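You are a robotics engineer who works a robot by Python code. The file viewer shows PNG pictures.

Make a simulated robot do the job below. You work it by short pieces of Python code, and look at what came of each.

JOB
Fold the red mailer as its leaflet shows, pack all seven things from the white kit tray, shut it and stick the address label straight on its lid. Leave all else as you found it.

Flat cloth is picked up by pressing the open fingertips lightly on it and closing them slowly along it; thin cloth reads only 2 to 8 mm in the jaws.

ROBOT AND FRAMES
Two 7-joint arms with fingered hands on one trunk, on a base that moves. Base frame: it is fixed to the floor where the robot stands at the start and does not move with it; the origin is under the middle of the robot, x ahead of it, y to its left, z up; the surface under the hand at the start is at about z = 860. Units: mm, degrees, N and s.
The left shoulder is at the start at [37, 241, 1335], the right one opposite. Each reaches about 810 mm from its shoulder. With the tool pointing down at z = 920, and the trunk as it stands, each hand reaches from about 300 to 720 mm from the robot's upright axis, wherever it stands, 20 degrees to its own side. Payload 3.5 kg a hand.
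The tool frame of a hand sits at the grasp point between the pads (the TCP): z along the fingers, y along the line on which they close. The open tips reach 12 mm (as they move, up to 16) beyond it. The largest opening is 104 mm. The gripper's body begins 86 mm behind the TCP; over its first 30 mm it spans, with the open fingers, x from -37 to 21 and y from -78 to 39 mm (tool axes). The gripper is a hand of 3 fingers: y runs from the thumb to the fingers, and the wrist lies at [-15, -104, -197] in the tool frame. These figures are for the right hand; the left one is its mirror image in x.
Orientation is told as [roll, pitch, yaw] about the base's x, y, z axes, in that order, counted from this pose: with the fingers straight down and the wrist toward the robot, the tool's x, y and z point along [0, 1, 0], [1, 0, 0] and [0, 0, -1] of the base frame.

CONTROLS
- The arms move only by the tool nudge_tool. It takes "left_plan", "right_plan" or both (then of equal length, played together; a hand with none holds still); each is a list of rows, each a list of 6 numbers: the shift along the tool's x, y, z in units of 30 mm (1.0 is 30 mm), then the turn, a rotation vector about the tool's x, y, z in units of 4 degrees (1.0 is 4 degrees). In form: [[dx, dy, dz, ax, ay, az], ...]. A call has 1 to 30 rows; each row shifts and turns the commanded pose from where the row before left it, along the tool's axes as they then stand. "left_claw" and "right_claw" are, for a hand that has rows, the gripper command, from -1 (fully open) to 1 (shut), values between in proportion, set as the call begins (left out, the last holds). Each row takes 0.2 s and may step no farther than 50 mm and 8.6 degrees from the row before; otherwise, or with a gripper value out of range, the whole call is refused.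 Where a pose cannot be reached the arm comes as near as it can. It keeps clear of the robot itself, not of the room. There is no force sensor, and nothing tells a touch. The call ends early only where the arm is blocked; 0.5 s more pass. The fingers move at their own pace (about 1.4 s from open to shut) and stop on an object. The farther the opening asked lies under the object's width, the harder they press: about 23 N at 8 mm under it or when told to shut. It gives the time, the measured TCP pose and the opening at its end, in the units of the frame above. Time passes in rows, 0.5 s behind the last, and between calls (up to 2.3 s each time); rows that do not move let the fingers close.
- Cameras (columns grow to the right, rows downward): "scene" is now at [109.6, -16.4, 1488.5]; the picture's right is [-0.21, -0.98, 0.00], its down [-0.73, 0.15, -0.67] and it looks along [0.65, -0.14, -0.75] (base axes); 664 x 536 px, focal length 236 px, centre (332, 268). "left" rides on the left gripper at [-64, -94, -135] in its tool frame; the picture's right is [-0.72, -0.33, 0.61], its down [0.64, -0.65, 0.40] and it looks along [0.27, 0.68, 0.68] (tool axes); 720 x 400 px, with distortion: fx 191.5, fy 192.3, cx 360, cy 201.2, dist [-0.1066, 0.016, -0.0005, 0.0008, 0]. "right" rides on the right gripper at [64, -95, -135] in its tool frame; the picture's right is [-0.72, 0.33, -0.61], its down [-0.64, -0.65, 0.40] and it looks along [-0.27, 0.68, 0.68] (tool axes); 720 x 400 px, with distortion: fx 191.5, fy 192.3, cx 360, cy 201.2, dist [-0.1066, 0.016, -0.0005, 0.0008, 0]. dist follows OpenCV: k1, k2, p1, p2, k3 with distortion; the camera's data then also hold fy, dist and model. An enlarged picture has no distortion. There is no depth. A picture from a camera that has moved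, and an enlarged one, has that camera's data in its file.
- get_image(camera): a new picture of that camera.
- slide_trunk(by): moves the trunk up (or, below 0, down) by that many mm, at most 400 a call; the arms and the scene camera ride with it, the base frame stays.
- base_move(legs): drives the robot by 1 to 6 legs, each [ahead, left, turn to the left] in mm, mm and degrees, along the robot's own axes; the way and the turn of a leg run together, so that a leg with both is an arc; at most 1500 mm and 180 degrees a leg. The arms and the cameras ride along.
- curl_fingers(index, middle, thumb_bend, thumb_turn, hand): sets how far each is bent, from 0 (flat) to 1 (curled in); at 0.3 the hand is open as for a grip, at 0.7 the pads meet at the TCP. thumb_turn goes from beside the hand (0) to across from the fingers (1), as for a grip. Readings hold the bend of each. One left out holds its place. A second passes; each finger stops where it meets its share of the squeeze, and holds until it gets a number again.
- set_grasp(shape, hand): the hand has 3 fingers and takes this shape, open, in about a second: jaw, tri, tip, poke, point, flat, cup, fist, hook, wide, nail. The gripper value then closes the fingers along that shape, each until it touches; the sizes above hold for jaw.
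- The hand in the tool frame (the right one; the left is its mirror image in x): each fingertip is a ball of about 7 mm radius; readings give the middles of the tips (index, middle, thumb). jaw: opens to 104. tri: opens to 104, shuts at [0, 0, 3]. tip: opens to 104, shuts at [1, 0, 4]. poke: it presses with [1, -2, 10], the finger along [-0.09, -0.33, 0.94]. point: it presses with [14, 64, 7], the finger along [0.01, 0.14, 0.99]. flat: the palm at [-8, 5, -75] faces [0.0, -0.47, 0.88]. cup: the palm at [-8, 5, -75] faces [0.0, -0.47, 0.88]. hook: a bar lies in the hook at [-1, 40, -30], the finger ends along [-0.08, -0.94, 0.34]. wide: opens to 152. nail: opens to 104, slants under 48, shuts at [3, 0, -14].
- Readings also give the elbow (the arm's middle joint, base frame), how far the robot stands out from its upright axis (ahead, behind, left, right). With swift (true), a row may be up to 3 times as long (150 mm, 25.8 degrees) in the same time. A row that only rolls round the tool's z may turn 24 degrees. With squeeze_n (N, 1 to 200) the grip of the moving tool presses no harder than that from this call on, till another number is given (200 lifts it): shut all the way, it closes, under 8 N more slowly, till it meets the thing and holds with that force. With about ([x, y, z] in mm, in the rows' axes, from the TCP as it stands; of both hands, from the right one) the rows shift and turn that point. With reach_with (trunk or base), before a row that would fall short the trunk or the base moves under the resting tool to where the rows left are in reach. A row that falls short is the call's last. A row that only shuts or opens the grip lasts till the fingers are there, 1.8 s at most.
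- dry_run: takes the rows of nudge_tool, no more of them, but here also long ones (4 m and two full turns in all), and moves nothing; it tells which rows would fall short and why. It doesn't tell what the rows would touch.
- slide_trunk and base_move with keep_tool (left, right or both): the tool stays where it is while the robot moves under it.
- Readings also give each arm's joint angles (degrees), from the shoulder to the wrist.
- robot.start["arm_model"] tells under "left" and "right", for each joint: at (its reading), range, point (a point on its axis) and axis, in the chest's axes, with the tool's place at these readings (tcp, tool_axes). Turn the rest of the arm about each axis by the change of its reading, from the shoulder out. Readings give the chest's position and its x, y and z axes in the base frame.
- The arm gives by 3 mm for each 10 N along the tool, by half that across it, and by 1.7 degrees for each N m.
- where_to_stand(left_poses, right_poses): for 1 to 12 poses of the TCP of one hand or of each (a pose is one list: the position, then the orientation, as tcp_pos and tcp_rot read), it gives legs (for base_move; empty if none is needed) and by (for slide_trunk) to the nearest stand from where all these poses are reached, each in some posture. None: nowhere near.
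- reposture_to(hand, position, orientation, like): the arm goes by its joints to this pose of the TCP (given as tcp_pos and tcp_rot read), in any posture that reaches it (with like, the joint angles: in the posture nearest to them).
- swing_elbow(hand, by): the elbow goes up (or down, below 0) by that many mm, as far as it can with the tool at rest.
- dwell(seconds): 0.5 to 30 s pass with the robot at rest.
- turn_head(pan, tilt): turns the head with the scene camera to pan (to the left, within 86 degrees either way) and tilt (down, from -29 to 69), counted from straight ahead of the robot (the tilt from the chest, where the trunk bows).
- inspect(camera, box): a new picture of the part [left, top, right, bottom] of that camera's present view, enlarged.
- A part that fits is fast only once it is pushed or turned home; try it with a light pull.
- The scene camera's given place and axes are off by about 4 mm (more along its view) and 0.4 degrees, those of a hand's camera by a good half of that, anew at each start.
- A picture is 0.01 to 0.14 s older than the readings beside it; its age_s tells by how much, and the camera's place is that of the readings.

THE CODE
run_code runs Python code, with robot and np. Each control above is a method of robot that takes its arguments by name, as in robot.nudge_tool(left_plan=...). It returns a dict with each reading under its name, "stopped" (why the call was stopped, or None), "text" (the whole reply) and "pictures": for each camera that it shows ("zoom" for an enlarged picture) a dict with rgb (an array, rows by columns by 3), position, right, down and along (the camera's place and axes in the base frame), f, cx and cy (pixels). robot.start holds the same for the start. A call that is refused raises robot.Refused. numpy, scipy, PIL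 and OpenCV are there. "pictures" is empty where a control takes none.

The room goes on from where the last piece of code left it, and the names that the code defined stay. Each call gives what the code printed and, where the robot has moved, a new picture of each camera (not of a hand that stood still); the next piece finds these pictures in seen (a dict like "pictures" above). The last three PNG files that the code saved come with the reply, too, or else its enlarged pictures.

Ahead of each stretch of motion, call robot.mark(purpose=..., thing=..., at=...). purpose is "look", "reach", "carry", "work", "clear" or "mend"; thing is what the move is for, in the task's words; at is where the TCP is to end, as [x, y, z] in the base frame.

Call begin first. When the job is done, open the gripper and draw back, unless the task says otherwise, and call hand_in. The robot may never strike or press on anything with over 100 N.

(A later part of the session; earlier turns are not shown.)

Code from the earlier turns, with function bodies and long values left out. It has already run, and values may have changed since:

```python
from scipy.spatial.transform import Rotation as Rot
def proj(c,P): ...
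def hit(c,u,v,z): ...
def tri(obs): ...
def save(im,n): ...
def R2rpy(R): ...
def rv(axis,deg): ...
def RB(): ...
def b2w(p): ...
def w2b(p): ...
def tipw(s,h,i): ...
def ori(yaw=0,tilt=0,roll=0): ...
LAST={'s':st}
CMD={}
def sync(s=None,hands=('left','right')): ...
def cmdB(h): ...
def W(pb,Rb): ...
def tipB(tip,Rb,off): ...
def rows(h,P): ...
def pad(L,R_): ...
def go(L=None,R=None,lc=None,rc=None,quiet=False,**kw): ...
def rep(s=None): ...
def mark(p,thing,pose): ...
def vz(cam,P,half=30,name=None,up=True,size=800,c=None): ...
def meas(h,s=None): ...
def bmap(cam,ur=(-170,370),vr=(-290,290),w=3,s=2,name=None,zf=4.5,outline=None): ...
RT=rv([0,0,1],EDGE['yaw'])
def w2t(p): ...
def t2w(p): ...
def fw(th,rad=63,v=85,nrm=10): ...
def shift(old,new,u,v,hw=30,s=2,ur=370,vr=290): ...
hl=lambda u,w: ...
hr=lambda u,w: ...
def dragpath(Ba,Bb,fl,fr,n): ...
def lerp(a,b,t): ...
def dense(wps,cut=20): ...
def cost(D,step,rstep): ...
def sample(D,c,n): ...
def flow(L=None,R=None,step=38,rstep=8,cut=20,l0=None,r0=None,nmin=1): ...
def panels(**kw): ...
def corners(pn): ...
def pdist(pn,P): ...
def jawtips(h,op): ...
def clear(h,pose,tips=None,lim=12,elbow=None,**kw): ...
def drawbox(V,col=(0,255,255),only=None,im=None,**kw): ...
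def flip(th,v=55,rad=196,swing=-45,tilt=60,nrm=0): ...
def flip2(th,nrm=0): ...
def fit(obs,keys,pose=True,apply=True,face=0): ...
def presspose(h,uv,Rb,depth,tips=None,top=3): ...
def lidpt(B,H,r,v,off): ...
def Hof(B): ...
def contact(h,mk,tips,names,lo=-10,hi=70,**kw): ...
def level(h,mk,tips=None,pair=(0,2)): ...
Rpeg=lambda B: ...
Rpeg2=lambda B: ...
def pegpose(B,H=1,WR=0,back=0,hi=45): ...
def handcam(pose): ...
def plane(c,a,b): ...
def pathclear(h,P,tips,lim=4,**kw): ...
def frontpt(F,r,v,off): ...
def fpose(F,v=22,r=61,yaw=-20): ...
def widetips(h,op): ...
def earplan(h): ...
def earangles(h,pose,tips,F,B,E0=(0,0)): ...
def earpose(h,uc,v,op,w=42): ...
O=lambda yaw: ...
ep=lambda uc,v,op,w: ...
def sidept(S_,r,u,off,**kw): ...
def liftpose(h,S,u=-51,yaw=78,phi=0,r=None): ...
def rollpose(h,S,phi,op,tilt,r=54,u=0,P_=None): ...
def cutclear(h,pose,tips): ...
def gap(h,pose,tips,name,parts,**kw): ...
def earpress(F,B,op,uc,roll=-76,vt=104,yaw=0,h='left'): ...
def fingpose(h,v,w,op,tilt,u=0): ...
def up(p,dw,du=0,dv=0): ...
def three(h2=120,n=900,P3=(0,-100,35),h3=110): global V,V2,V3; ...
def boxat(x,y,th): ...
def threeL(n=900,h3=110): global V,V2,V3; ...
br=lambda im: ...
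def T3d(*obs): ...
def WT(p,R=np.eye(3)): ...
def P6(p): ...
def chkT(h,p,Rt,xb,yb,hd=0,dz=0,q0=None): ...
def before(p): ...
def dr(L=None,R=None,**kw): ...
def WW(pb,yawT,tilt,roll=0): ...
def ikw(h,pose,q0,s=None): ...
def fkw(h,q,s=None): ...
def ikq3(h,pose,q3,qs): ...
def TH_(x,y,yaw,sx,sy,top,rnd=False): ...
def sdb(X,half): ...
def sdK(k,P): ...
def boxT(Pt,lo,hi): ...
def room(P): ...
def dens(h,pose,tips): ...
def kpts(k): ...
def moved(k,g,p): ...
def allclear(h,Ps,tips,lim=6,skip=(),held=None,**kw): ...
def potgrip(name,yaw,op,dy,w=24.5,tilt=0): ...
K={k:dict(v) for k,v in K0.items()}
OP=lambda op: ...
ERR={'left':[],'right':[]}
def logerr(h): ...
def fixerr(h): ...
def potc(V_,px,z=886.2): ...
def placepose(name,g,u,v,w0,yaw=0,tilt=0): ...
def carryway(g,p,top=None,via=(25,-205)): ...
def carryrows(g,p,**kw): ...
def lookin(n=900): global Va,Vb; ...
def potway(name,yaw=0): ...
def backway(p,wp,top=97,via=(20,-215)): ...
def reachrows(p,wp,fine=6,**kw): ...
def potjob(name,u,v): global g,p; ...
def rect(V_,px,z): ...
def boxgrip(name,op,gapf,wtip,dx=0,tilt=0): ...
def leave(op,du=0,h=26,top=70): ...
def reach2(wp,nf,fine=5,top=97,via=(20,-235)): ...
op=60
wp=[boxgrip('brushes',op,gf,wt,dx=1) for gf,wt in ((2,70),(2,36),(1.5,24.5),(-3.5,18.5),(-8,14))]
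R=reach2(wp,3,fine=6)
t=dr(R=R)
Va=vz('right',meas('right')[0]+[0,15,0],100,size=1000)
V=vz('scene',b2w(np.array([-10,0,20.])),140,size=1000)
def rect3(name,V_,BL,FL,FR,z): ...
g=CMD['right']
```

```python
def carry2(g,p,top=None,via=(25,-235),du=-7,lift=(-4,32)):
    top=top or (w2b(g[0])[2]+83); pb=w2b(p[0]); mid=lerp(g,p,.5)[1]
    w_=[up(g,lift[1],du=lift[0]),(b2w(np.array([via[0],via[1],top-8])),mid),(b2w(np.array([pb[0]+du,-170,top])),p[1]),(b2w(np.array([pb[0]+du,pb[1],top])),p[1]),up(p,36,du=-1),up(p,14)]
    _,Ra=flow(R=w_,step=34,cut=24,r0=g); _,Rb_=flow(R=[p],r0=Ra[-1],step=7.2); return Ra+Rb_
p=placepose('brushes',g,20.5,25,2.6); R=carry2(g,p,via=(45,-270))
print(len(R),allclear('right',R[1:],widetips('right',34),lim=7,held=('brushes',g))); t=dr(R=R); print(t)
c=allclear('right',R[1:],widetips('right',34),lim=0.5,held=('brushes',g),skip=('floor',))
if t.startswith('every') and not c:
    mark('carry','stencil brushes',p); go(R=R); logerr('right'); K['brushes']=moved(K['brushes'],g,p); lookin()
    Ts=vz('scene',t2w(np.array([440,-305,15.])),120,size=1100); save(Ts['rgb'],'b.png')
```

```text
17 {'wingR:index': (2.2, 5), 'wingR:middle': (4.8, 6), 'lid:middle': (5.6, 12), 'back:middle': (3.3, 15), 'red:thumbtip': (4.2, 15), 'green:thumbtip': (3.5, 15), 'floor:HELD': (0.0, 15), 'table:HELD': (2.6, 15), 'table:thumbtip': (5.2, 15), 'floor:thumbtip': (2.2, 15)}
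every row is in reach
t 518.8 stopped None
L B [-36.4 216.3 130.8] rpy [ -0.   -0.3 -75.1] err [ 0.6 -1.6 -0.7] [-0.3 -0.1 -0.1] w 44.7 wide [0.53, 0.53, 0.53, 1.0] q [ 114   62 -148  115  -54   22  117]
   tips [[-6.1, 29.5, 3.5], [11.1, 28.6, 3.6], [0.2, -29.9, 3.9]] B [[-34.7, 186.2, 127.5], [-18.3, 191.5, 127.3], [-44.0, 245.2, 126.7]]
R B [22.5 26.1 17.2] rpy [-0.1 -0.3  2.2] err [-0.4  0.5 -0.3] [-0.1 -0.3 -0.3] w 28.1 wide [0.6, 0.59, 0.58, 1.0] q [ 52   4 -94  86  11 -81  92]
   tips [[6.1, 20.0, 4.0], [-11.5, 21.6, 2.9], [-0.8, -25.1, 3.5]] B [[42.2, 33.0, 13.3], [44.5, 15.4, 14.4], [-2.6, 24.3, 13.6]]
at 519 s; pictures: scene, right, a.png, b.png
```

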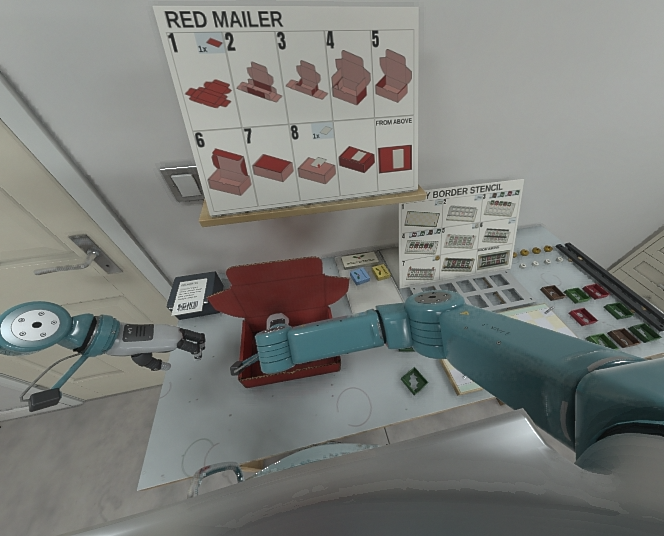

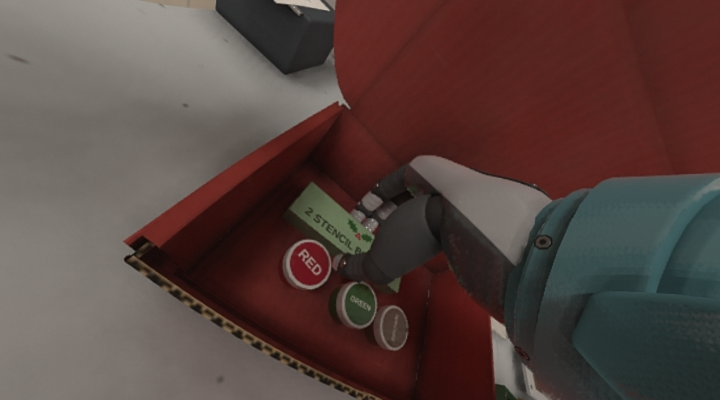

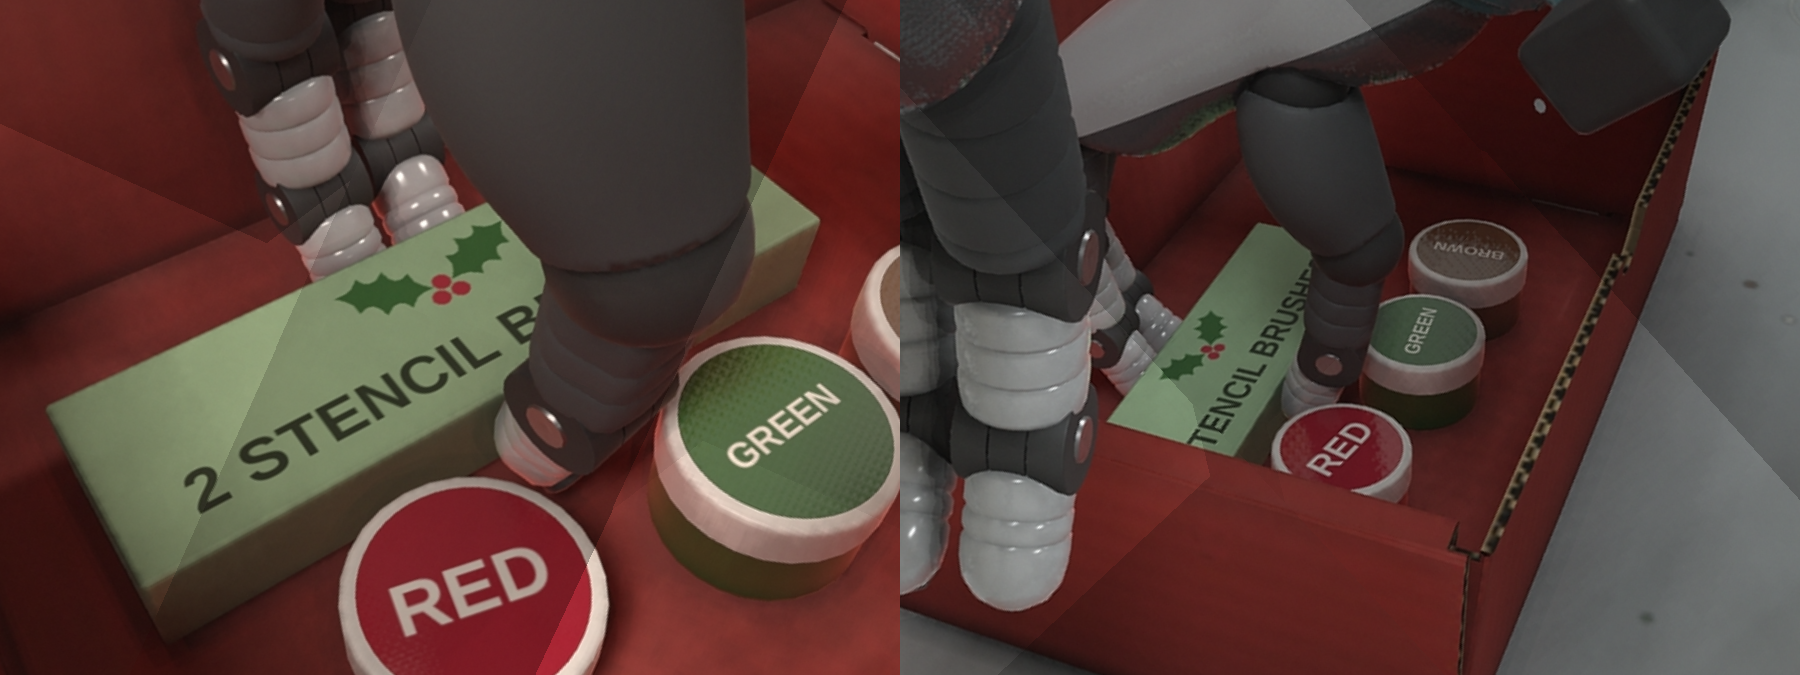

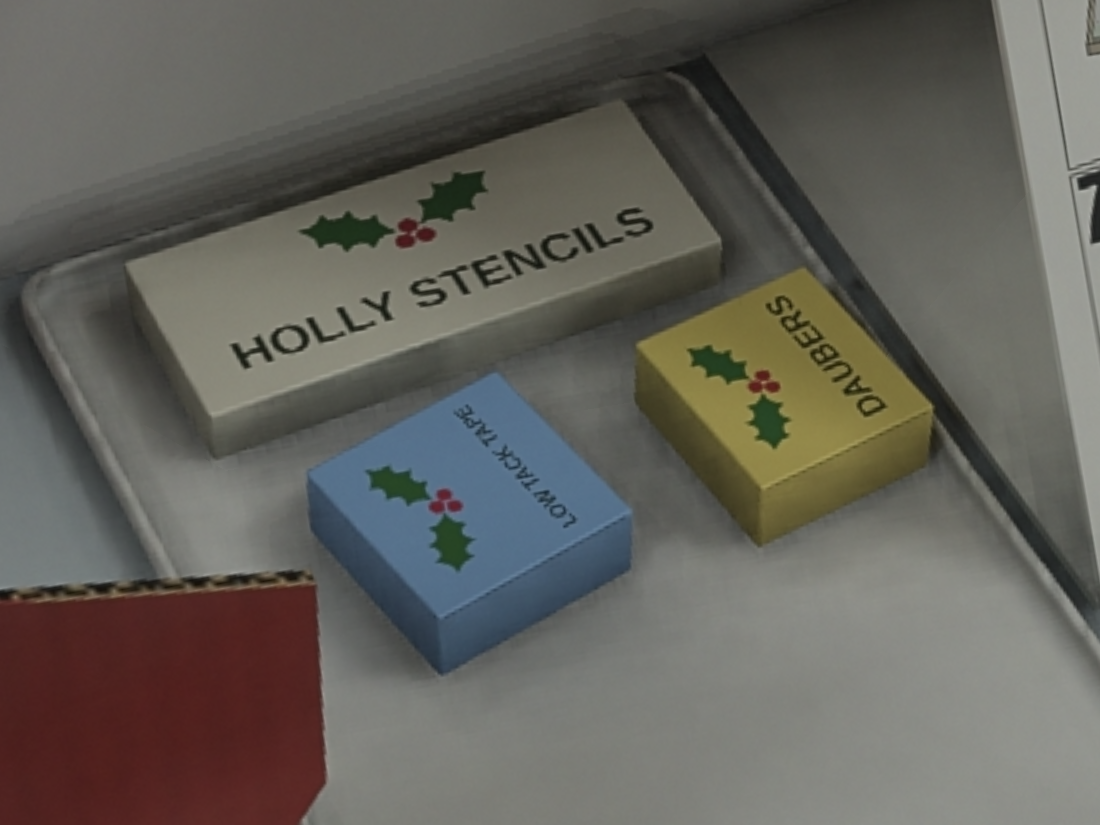

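```python
for nm,px,z in (('stencils',[(125,264),(619,100),(722,239),(212,418)],878.5),('tape',[(308,471),(496,373),(632,511),(441,618)],884),('daubers',[(636,345),(804,268),(934,409),(761,488)],883)):
    c,yaw,w1,w2=rect(Ts,px,z); print(nm,w2t(c).round(1),round(yaw+6.15,1),round(w1,1),round(w2,1),'model',w2t(K[nm]['p']).round(1))
def leave(op,du=0,du2=-8,top=80):
    p=CMD['right']; a=up(p,0.5,du=du); _,R=flow(R=[up(a,24),(up(a,top-w2b(a[0])[2],du=du2))],r0=a,step=32,cut=10)
    print('leave',allclear('right',R,widetips('right',op),lim=3))
    mark('clear','thing set down in the mailer',R[-1]); s=go(R=[a]+R,rc=OP(op),quiet=True); return s
def reach2(wp,nf,fine=6,top=97,u1=2,via=(35,-275)):
    p=CMD['right']; pb=w2b(p[0]); mid=lerp(p,wp[0],.6)[1]
    w_=[(b2w(np.array([(pb[0]+u1)/2,pb[1]-10,top])),p[1]),(b2w(np.array([u1,-185,top])),p[1]),(b2w(np.array([via[0],via[1],top-8])),mid)]+wp[:-nf]
    _,Ra=flow(R=w_,step=40,cut=40); _,Rb_=flow(R=wp[-nf:],r0=Ra[-1],step=fine,cut=3); return Ra+Rb_
op=62; wp=[boxgrip('tape',op,gf,wt,dx=dx,tilt=4) for gf,wt,dx in ((-25,72,-16),(3,44,-4),(3,30,-4),(2.5,17.5,-4))]
print([allclear('right',[q],widetips('right',op),lim=7) for q in wp])
s=leave(40); R=reach2(wp,1)
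c=allclear('right',R[:-2],widetips('right',op),lim=12); print(len(R),c); t=dr(R=R); print(t)
if t.startswith('every') and min([v[0] for v in c.values()]+[9])>1.5:
    mark('reach','low tack tape',R[-1]); s=go(R=R,rc=OP(op)); logerr('right')
    Va=vz('right',K['tape']['p']+[0,0,15],80,size=1000); save(Va['rgb'],'a.png')
```

```text
stencils [ 493.1 -298.2   18.5] 1.0 51.2 124.2 model [ 493.3 -298.8    2.5]
tape [ 419.5 -276.8   24. ] 11.2 49.1 48.8 model [ 419.5 -277.4    2.5]
daubers [ 422.  -352.5   23. ] 6.8 49.2 44.4 model [ 421.9 -352.2    2.5]
[{}, {}, {'tape:middletip': (4.3, 0)}, {'tray:thumbtip': (2.1, 0), 'tape:indextip': (2.5, 0), 'stencils:middletip': (3.0, 0), 'table:thumbtip': (4.6, 0)}]
leave {}
16 {'lid:middle': (9.4, 0), 'wingR:middle': (11.4, 3), 'wingR:index': (11.0, 4), 'tape:middletip': (2.9, 13), 'stencils:middletip': (6.8, 13), 'tray:thumbtip': (10.4, 13)}
every row is in reach
t 524.4 stopped None
L B [-36.4 216.2 130.8] rpy [ -0.   -0.3 -75.1] err [ 0.7 -1.7 -0.7] [-0.3 -0.1 -0.1] w 44.7 wide [0.53, 0.53, 0.53, 1.0] q [ 114   62 -148  115  -54   22  117]
   tips [[-6.1, 29.5, 3.5], [11.1, 28.6, 3.6], [0.2, -29.9, 3.9]] B [[-34.7, 186.1, 127.5], [-18.3, 191.4, 127.3], [-43.9, 245.1, 126.7]]
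R B [ 208.2 -246.1   19.6] rpy [ 0.1 -4.1 13.5] err [-1.3 -0.5  0.3] [ 0.1 -0.1 -0.1] w 62.9 wide [0.46, 0.46, 0.46, 1.0] q [ 63  36 -94  70  37 -30  54]
   tips [[6.1, 37.8, 3.9], [-10.8, 38.3, 4.3], [-0.4, -39.3, 3.8]] B [[243.7, -231.2, 18.4], [248.2, -247.5, 18.0], [170.4, -255.6, 13.0]]
at 524 s; pictures: scene, right, a.png
```

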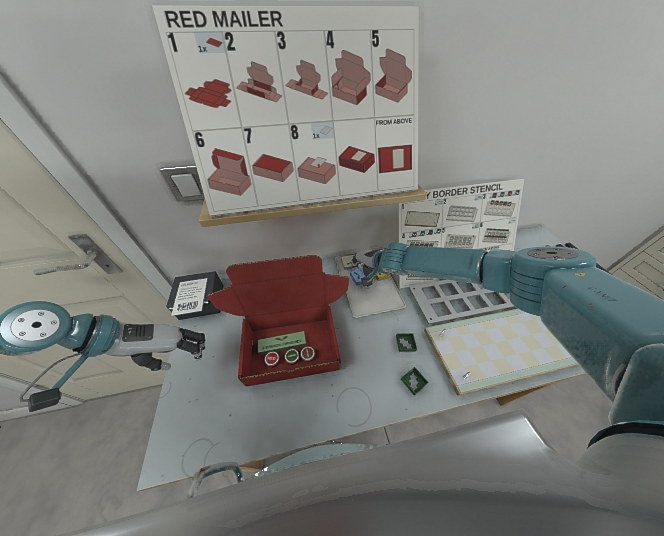

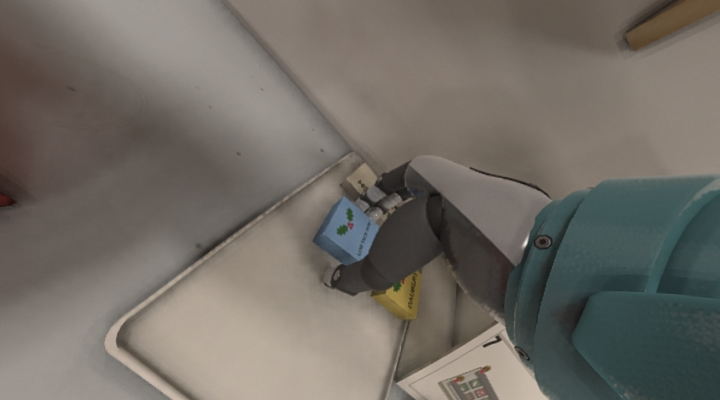

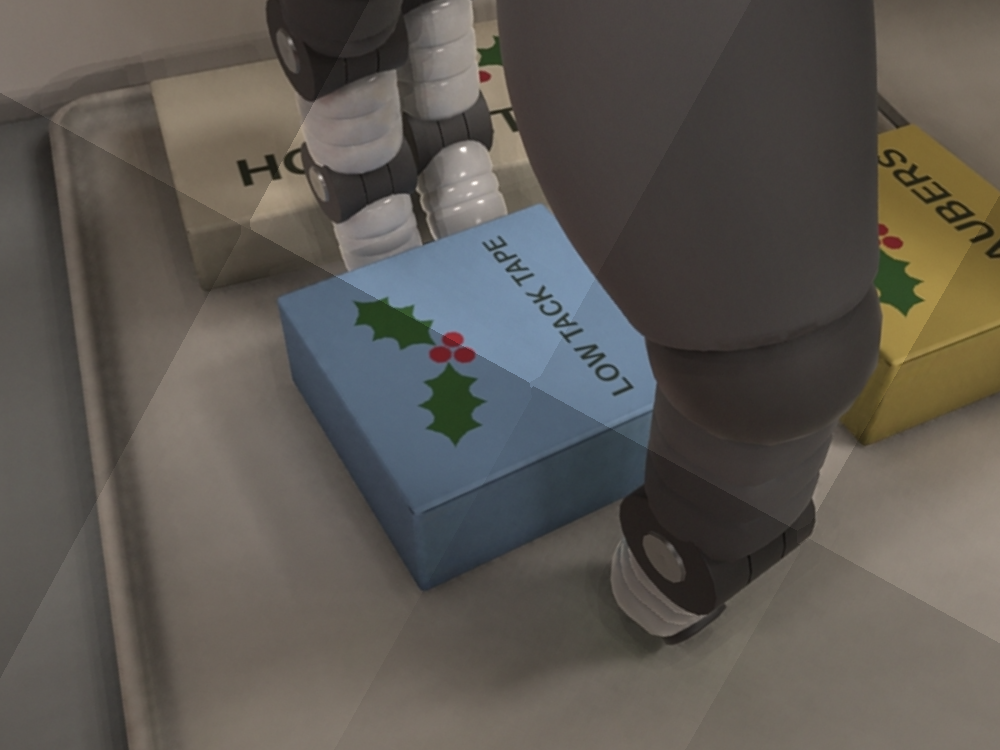

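```python
import inspect as _i
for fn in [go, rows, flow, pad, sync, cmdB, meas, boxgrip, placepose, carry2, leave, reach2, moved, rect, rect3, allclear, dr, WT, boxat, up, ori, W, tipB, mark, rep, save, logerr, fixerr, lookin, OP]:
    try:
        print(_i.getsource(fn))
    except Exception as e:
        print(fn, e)
```

```text
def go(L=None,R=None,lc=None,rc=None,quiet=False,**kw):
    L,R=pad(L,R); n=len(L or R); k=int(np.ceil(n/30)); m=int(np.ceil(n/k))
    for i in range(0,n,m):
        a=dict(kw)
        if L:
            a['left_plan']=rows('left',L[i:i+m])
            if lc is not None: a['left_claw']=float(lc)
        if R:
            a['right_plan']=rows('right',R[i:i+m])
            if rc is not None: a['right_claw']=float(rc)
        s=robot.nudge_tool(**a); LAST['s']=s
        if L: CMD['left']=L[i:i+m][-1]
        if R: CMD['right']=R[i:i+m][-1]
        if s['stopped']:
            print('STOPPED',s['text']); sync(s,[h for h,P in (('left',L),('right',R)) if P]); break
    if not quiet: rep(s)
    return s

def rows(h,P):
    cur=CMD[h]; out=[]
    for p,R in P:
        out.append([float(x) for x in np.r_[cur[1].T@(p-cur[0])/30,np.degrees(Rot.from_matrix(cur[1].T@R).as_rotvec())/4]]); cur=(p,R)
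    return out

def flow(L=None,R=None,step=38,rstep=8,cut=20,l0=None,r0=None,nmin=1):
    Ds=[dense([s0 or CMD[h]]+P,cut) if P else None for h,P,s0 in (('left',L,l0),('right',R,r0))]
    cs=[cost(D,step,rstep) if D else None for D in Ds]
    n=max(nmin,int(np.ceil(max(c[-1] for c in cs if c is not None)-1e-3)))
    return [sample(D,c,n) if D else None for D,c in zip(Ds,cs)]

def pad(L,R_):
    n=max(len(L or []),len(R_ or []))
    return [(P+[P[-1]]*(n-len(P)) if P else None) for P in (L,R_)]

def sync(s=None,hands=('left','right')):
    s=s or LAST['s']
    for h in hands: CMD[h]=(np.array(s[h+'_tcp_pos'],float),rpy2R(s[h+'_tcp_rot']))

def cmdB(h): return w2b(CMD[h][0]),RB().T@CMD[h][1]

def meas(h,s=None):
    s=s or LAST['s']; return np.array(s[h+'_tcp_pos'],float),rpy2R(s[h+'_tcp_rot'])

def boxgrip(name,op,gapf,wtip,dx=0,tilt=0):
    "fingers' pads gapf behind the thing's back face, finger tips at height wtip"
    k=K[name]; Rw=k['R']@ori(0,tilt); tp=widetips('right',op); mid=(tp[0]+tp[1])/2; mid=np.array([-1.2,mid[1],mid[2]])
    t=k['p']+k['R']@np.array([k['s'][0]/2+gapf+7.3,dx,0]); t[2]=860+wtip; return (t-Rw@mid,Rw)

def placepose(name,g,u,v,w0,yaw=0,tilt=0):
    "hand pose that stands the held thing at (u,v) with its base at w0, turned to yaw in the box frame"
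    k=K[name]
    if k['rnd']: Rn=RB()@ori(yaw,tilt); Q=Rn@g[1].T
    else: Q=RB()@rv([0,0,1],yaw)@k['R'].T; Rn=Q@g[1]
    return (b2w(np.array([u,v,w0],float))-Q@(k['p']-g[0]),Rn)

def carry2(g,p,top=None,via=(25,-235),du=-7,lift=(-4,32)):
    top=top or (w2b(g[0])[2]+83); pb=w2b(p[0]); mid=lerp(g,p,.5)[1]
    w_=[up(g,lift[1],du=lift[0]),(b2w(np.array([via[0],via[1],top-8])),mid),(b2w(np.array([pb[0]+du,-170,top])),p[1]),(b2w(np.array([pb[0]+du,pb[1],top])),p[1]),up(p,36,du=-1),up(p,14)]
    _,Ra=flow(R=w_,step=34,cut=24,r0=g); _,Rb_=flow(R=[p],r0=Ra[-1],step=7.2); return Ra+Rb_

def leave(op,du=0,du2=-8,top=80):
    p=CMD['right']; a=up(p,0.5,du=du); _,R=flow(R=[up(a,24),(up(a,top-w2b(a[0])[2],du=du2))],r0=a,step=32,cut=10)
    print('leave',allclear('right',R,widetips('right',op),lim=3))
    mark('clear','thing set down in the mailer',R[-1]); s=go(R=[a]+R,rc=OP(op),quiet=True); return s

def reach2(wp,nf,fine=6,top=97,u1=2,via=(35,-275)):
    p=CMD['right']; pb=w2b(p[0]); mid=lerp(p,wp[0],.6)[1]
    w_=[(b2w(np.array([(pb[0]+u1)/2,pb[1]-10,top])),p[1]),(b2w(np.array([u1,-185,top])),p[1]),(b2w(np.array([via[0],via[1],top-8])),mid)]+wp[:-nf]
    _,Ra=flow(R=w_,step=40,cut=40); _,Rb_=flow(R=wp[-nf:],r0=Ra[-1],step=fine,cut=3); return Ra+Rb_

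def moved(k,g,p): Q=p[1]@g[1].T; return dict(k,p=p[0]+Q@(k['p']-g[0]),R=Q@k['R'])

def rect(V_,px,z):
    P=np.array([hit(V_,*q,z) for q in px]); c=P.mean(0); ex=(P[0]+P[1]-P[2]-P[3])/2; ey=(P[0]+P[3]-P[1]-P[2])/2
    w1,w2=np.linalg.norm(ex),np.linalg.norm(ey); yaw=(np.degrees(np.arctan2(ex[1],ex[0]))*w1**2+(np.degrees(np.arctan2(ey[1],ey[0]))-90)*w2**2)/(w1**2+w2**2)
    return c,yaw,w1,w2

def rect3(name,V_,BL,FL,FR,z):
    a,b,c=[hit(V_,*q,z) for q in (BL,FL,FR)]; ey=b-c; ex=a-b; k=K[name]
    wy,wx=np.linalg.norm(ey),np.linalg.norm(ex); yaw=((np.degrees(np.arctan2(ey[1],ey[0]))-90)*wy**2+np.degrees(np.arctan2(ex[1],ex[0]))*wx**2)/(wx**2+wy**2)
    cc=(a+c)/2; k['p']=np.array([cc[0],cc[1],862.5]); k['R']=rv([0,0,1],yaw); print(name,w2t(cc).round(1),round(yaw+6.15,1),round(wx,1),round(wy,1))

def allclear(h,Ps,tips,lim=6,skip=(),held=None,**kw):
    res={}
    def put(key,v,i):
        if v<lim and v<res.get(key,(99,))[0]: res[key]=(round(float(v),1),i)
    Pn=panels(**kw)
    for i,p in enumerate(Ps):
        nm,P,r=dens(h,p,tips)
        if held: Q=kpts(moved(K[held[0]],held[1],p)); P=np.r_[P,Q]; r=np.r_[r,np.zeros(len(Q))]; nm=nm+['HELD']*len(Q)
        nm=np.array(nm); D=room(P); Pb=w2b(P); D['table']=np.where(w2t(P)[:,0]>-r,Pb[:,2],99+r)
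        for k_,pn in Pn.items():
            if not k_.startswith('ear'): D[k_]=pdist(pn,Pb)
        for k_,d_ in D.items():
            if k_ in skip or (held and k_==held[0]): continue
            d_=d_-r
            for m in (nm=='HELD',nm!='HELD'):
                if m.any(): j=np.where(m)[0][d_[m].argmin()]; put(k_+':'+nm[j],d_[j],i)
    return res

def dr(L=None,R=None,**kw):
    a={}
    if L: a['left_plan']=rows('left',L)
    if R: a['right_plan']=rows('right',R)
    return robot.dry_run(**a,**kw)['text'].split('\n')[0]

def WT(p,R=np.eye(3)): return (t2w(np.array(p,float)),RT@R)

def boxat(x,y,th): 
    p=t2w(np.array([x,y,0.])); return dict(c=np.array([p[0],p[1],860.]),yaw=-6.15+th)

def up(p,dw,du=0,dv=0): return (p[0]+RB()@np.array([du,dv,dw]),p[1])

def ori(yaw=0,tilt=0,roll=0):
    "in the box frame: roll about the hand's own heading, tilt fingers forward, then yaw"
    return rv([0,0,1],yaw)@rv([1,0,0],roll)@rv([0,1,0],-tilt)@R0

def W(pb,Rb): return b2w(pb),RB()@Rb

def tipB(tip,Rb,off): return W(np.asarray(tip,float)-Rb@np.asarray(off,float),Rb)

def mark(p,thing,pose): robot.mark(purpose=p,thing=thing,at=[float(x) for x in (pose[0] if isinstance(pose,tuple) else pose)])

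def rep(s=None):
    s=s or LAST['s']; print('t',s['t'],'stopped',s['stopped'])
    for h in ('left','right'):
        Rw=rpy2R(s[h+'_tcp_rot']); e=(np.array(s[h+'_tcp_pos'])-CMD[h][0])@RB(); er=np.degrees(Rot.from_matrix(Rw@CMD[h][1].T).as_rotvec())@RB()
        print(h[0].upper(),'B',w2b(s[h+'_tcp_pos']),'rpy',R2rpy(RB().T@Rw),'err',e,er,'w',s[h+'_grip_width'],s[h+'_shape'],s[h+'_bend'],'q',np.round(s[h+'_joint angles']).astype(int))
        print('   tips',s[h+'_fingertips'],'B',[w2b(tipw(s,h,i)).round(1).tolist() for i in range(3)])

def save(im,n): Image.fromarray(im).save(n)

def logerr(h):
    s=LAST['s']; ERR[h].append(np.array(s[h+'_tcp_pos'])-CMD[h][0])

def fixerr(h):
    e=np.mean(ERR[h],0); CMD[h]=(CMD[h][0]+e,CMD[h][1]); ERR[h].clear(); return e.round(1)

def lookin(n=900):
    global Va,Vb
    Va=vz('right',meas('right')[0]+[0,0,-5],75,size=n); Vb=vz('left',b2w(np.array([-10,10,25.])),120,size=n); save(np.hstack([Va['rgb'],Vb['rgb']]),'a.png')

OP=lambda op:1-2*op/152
at 524 s; pictures: none, as the robot has not moved
```

```python
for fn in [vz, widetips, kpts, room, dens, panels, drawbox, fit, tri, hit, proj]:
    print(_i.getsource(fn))
print({k:(w2t(v['p']).round(1),v['s'],v['rnd']) for k,v in K.items()})
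rep()
Va=vz('right',meas('right')[0]+[0,0,-5],85,size=900); Vb=vz('scene',t2w(np.array([300,-150,870.])),330,size=900); save(np.hstack([Va['rgb'],Vb['rgb']]),'a.png')
```

```text
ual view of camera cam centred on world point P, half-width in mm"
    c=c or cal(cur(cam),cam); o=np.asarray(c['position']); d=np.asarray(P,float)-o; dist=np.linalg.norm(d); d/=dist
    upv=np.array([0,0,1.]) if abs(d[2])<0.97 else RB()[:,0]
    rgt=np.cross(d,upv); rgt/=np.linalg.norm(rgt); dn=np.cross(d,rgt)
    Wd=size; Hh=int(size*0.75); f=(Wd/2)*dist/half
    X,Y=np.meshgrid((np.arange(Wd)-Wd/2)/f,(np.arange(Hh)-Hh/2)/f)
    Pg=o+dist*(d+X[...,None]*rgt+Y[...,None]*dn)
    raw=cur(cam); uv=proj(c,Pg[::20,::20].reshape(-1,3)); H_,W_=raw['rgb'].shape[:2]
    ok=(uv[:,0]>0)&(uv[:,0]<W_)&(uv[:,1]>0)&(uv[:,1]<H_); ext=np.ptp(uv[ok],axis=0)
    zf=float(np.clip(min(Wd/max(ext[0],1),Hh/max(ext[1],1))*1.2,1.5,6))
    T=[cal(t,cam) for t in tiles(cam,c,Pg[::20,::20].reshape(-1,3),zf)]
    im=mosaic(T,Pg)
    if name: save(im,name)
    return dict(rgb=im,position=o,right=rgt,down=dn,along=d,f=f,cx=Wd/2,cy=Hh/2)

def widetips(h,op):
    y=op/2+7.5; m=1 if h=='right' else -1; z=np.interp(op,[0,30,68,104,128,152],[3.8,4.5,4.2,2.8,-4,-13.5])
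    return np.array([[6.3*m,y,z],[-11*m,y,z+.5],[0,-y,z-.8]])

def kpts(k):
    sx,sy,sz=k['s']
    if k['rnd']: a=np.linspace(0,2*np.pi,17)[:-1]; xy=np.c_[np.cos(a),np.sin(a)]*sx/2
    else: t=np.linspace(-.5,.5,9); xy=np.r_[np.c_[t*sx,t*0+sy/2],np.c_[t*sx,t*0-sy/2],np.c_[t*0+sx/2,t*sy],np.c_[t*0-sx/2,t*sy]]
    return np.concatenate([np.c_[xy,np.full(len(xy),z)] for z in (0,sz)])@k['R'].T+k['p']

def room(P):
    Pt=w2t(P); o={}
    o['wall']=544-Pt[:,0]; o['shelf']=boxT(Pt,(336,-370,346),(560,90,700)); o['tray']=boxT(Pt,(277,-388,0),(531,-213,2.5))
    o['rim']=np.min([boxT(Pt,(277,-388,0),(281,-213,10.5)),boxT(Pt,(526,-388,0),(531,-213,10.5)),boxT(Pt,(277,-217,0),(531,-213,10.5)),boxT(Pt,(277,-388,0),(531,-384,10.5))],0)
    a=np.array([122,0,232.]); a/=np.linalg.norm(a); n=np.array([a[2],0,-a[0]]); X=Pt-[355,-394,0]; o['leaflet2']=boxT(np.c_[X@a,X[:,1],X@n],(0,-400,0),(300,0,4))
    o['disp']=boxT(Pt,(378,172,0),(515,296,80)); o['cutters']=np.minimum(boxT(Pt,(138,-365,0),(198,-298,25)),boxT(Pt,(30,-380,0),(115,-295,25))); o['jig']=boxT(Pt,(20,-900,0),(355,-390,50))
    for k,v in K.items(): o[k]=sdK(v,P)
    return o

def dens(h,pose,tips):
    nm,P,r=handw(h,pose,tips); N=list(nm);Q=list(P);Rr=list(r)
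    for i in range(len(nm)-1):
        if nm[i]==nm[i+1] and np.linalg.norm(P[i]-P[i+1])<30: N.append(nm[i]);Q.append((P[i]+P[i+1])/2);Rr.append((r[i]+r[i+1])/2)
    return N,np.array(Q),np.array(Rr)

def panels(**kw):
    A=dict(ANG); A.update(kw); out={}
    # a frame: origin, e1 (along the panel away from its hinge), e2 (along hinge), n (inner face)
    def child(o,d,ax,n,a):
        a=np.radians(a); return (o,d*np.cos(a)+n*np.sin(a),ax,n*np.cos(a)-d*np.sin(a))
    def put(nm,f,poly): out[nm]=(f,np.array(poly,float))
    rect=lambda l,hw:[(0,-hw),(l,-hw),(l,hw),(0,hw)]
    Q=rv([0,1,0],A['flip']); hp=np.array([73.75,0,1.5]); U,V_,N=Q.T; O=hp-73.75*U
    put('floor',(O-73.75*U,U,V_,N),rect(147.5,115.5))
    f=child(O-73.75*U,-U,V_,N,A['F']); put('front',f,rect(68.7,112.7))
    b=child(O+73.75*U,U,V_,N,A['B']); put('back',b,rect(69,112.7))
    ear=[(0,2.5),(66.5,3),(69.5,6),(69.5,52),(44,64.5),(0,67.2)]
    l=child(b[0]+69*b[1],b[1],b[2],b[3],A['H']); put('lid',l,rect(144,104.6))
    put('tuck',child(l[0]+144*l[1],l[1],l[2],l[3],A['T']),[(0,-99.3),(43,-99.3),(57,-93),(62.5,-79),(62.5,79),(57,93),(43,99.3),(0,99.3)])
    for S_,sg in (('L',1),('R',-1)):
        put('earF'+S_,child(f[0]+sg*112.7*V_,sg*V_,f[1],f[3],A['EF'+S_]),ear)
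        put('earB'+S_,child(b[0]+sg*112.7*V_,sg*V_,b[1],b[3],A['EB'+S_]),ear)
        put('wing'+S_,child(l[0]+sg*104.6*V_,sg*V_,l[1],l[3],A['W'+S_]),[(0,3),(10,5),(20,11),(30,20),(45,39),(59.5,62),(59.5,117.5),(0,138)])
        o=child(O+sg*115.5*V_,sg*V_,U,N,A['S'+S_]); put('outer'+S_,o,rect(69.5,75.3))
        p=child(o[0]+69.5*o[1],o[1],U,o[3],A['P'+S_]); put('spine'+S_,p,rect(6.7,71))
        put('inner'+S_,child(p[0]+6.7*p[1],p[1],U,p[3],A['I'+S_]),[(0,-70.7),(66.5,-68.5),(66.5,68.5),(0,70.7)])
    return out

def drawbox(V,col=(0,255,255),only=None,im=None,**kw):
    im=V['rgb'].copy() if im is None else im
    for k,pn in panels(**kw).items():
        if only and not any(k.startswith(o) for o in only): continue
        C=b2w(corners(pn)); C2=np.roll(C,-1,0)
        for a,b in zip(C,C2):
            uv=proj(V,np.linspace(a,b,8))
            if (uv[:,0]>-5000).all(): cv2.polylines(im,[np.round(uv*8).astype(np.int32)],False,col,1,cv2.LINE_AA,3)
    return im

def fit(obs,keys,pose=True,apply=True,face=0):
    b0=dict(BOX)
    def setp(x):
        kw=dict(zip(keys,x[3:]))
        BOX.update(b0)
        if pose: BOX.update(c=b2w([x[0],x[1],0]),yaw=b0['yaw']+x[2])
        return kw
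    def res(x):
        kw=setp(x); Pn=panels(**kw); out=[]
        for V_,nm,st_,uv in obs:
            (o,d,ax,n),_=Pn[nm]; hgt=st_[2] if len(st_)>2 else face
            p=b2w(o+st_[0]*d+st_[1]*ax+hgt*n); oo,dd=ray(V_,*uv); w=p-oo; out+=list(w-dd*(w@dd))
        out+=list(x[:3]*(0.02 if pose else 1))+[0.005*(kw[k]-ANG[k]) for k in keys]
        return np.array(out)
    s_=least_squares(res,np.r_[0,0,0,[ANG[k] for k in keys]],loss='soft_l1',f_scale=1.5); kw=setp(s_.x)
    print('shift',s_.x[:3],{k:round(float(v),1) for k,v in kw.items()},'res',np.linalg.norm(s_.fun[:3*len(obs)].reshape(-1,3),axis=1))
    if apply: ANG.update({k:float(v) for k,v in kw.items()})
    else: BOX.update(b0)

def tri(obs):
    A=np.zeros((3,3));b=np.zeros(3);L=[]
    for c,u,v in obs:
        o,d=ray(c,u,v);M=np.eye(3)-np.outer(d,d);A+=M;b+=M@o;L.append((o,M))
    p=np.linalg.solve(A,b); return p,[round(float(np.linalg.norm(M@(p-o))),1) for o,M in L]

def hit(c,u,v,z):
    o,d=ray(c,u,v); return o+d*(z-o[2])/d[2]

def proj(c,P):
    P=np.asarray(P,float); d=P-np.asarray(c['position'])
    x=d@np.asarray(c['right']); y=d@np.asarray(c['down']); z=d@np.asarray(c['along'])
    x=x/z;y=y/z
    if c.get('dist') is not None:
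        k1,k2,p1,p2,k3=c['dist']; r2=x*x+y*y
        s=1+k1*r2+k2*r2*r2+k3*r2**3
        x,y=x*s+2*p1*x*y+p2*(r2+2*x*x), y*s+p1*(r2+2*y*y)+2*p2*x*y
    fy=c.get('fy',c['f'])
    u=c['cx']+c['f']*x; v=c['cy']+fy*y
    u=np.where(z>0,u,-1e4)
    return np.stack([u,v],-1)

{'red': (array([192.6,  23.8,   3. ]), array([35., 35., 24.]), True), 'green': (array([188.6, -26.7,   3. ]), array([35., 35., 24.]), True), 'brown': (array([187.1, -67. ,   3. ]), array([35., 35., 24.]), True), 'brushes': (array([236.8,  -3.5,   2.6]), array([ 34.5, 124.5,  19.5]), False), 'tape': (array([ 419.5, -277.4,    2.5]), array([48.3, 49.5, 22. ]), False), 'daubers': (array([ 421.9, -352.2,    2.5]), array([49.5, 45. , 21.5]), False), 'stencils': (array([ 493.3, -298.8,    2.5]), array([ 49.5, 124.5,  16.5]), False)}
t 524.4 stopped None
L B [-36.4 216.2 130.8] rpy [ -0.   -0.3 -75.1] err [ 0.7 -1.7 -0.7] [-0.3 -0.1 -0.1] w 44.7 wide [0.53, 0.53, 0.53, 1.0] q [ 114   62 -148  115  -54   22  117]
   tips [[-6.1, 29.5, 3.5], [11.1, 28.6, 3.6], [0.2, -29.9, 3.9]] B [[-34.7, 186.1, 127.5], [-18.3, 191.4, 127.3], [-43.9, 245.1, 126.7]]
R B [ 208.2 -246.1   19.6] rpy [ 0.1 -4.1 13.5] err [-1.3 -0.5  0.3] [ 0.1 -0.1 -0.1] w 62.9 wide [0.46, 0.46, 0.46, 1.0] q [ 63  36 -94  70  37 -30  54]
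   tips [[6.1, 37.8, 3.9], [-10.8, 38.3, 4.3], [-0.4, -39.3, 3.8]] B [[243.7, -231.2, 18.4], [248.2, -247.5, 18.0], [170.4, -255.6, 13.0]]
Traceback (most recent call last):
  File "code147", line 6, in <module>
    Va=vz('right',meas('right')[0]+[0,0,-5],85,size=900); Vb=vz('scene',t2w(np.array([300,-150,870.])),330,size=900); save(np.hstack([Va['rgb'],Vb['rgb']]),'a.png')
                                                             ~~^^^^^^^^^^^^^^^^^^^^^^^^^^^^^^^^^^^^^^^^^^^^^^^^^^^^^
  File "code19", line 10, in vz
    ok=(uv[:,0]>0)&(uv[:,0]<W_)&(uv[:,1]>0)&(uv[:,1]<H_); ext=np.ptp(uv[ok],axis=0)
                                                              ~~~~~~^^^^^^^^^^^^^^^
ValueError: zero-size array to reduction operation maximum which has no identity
at 524 s; pictures: 1763_zoom.png, 1764_zoom.png, 1765_zoom.png
```

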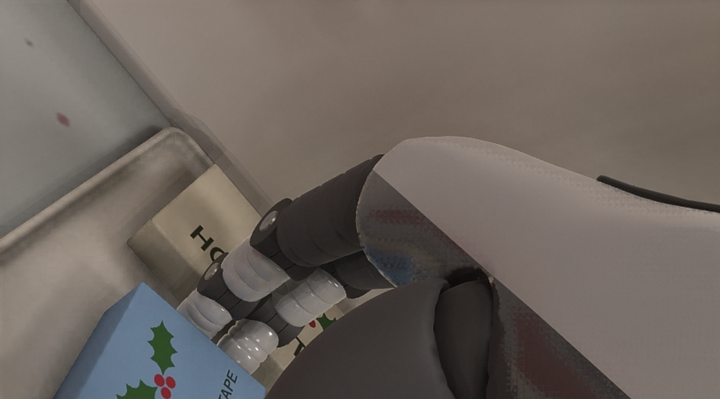

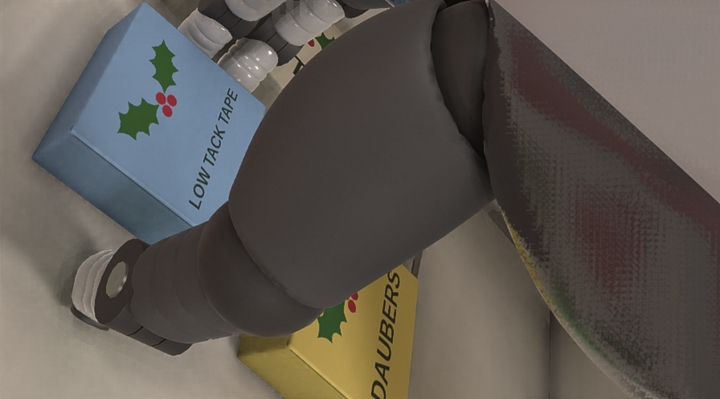

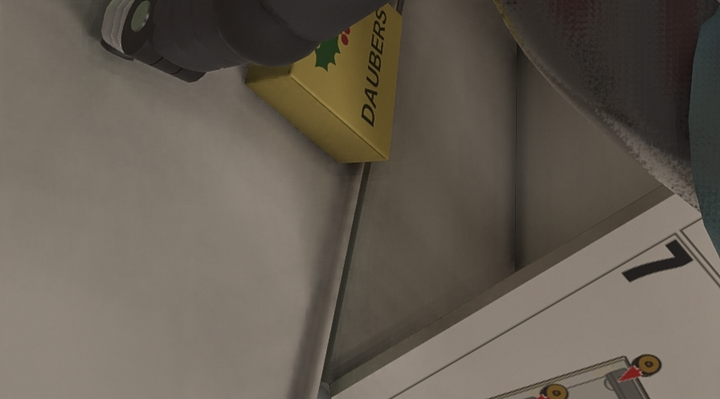

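```python
mark('reach','low tack tape from the kit tray',CMD['right'])
s=go(R=[CMD['right']],rc=1,squeeze_n=14)
Va=vz('right',meas('right')[0]+[0,0,-5],85,size=900); Vb=vz('scene',t2w(np.array([300,-150,10.])),330,size=900); save(np.hstack([Va['rgb'],Vb['rgb']]),'a.png')
```

```text
t 525.8 stopped None
L B [-36.3 216.2 130.7] rpy [ -0.   -0.3 -75.1] err [ 0.8 -1.7 -0.8] [-0.3 -0.1 -0.1] w 44.7 wide [0.53, 0.53, 0.53, 1.0] q [ 114   62 -148  115  -54   22  117]
   tips [[-6.1, 29.5, 3.5], [11.1, 28.6, 3.6], [0.2, -29.9, 3.9]] B [[-34.6, 186.1, 127.4], [-18.2, 191.4, 127.2], [-43.8, 245.1, 126.6]]
R B [ 208.  -246.    19.4] rpy [ 0.  -4.  13.6] err [-1.6 -0.4  0.1] [-0. -0. -0.] w 43.7 wide [0.53, 0.53, 0.53, 1.0] q [ 63  36 -94  70  37 -30  54]
   tips [[6.2, 29.0, 3.4], [-10.5, 29.2, 4.0], [-0.6, -30.2, 2.7]] B [[234.9, -233.1, 18.0], [239.0, -249.3, 17.4], [179.0, -253.6, 14.6]]
at 526 s; pictures: scene, right, a.png
```

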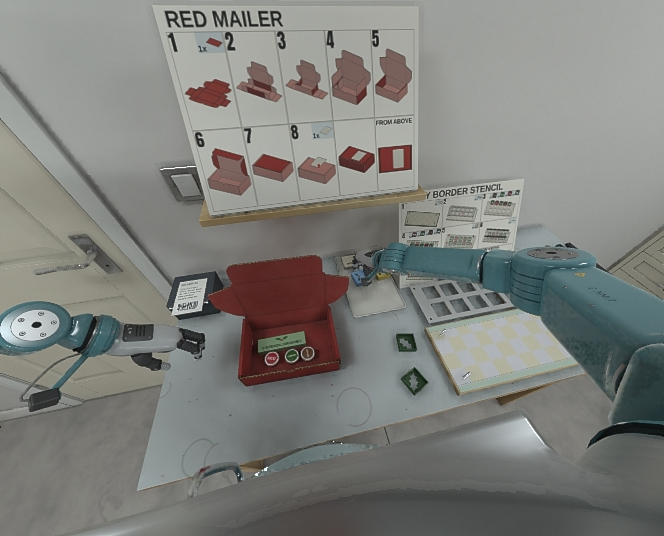

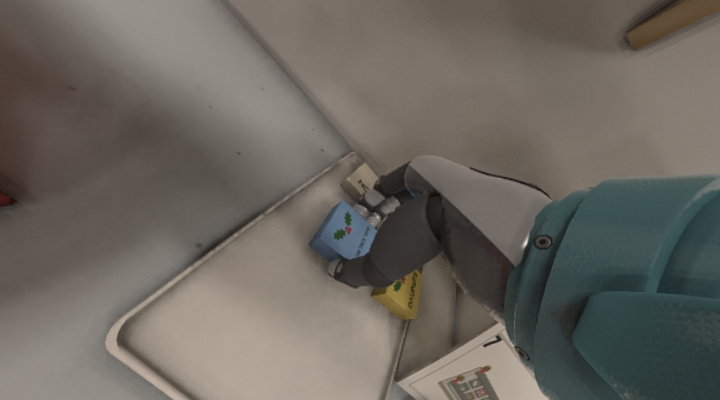

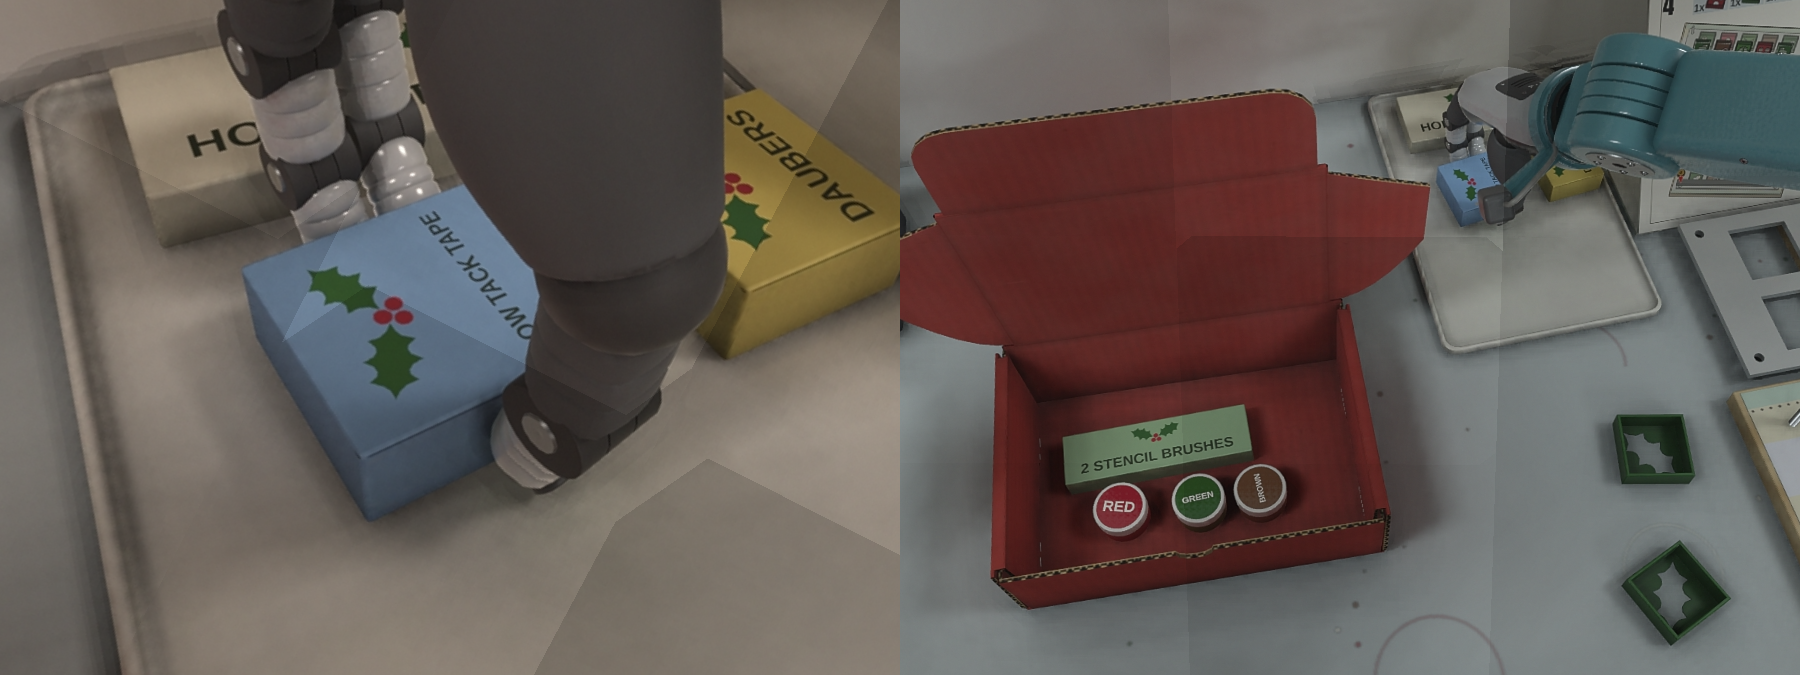

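```python
for z in (882,884,886):
    a,b,c,d=[w2t(hit(Va,*q,z)) for q in ((243,268),(360,456),(495,399),(463,186))]
    print(z,a.round(1),b.round(1),c.round(1),d.round(1),np.linalg.norm(a-b).round(1),'yaw',np.degrees(np.arctan2(*(a-b)[[1,0]])).round(1),(np.degrees(np.arctan2(*(b-c)[[1,0]]))-90).round(1),(np.degrees(np.arctan2(*(a-d)[[1,0]]))-90).round(1))
print(w2t(hit(Va,369,521,862.5)), w2t(hit(Va,256,336,862.5)))
print(np.degrees(Rot.from_matrix(K['tape']['R']).as_rotvec())[2]+6.15)
print([w2t(tipw(s,'right',i)).round(1) for i in range(3)])
```

```text
882 [ 438.2 -248.6   22. ] [ 388.7 -256.4   22. ] [ 391.7 -281.1   22. ] [ 446.  -296.7   22. ] 50.1 yaw 9.0 6.9 9.2
884 [ 436.  -248.4   24. ] [ 387.3 -256.1   24. ] [ 390.2 -280.5   24. ] [ 443.7 -295.8   24. ] 49.4 yaw 9.0 6.9 9.2
886 [ 433.9 -248.2   26. ] [ 385.9 -255.8   26. ] [ 388.8 -279.8   26. ] [ 441.4 -294.9   26. ] 48.6 yaw 9.0 6.9 9.2
[ 388.4 -256.5    2.5] [ 438.5 -248.2    2.5]
11.5
[array([ 441.2, -269.6,   18. ]), array([ 444.7, -285.9,   17.4]), array([ 384.6, -288. ,   14.6])]
at 526 s; pictures: none, as the robot has not moved
```

```python
K['tape']['p']=t2w(np.array([416.4,-276.8,2.5])); K['tape']['R']=RT@rv([0,0,1],9.0); K['tape']['s']=np.array([49.5,49.5,21.])
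g=meas('right'); gC=CMD['right']
tips=np.array(LAST['s']['right_fingertips'])
for u,v,yaw in [(17,-68,0),(15,-69,0),(13,-70,0),(17,-72,0),(15,-72,0)]:
    p=placepose('tape',g,u,v,2.5,yaw)
    print(u,v,yaw,w2b(p[0]).round(1),R2rpy(RB().T@p[1]))
    print('  closed',allclear('right',[up(p,d,du=-min(7,d/8)) for d in (0,10,20,35,50,70)],tips,lim=8,skip=('floor','table'),held=('tape',g)))
    print('  open  ',allclear('right',[up(p,d,du=-min(8,max(0,d-24)/7)) for d in (0,10,20,35,50,70)],widetips('right',58),lim=8,skip=('floor','table','tape')))
```

```text
17 -68 0 [ 13.7 -72.2  19.4] [ 0.  -4.   2.5]
  closed {'brown:HELD': (-0.8, 2), 'brown:thumbtip': (7.2, 0), 'brushes:HELD': (6.0, 1)}
  open   {'brown:thumbtip': (6.6, 0), 'back:middle': (6.5, 0)}
15 -69 0 [ 11.7 -73.2  19.4] [ 0.  -4.   2.5]
  closed {'brown:HELD': (-2.5, 2), 'brushes:HELD': (7.0, 1)}
  open   {'brown:thumbtip': (7.7, 0)}
13 -70 0 [  9.7 -74.2  19.4] [ 0.  -4.   2.5]
  closed {'brown:HELD': (-4.1, 2), 'brushes:HELD': (8.0, 1)}
  open   {}
17 -72 0 [ 13.7 -76.2  19.4] [ 0.  -4.   2.5]
  closed {'brown:HELD': (0.4, 2)}
  open   {'back:middle': (6.5, 0)}
15 -72 0 [ 11.7 -76.2  19.4] [ 0.  -4.   2.5]
  closed {'brown:HELD': (-1.5, 2)}
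  open   {}
at 526 s; pictures: none, as the robot has not moved
```

```python
def carry3(g,p,top=None,du=-9,lift=(-3,30),u1=0):
    top=top or (w2b(g[0])[2]+82); pb=w2b(p[0]); mid=lerp(g,p,.5)[1]
    w_=[up(g,lift[1],du=lift[0]),(b2w(np.array([40,-262,top-8])),mid),(b2w(np.array([u1,-190,top])),p[1]),(b2w(np.array([pb[0]+du,pb[1],top])),p[1]),up(p,42,du=-1),up(p,14)]
    _,Ra=flow(R=w_,step=34,cut=24,r0=g); _,Rb_=flow(R=[p],r0=Ra[-1],step=7.2); return Ra+Rb_
p=placepose('tape',g,19,-72,3.0,0)
gc=CMD['right']; Rr=carry3(gc,p)
print(len(Rr),allclear('right',Rr,tips,lim=9,skip=('floor','table','tray'),held=('tape',g)))
print(dr(R=Rr[:30]))
print([w2b(r[0]).round(0).tolist() for r in Rr])
print(ERR)
```

```text
16 {'brown:HELD': (4.6, 15)}
every row is in reach
[[200.0, -246.0, 48.0], [170.0, -249.0, 59.0], [139.0, -252.0, 67.0], [108.0, -255.0, 75.0], [77.0, -258.0, 84.0], [46.0, -258.0, 92.0], [25.0, -235.0, 96.0], [10.0, -207.0, 99.0], [1.0, -176.0, 101.0], [3.0, -144.0, 101.0], [5.0, -112.0, 101.0], [7.0, -81.0, 96.0], [14.0, -76.0, 66.0], [16.0, -76.0, 34.0], [16.0, -76.0, 27.0], [16.0, -76.0, 20.0]]
{'left': [], 'right': [array([-0.3,  0.6, -0.3]), array([-1.4, -0.3,  0.3])]}
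at 526 s; pictures: scene
```

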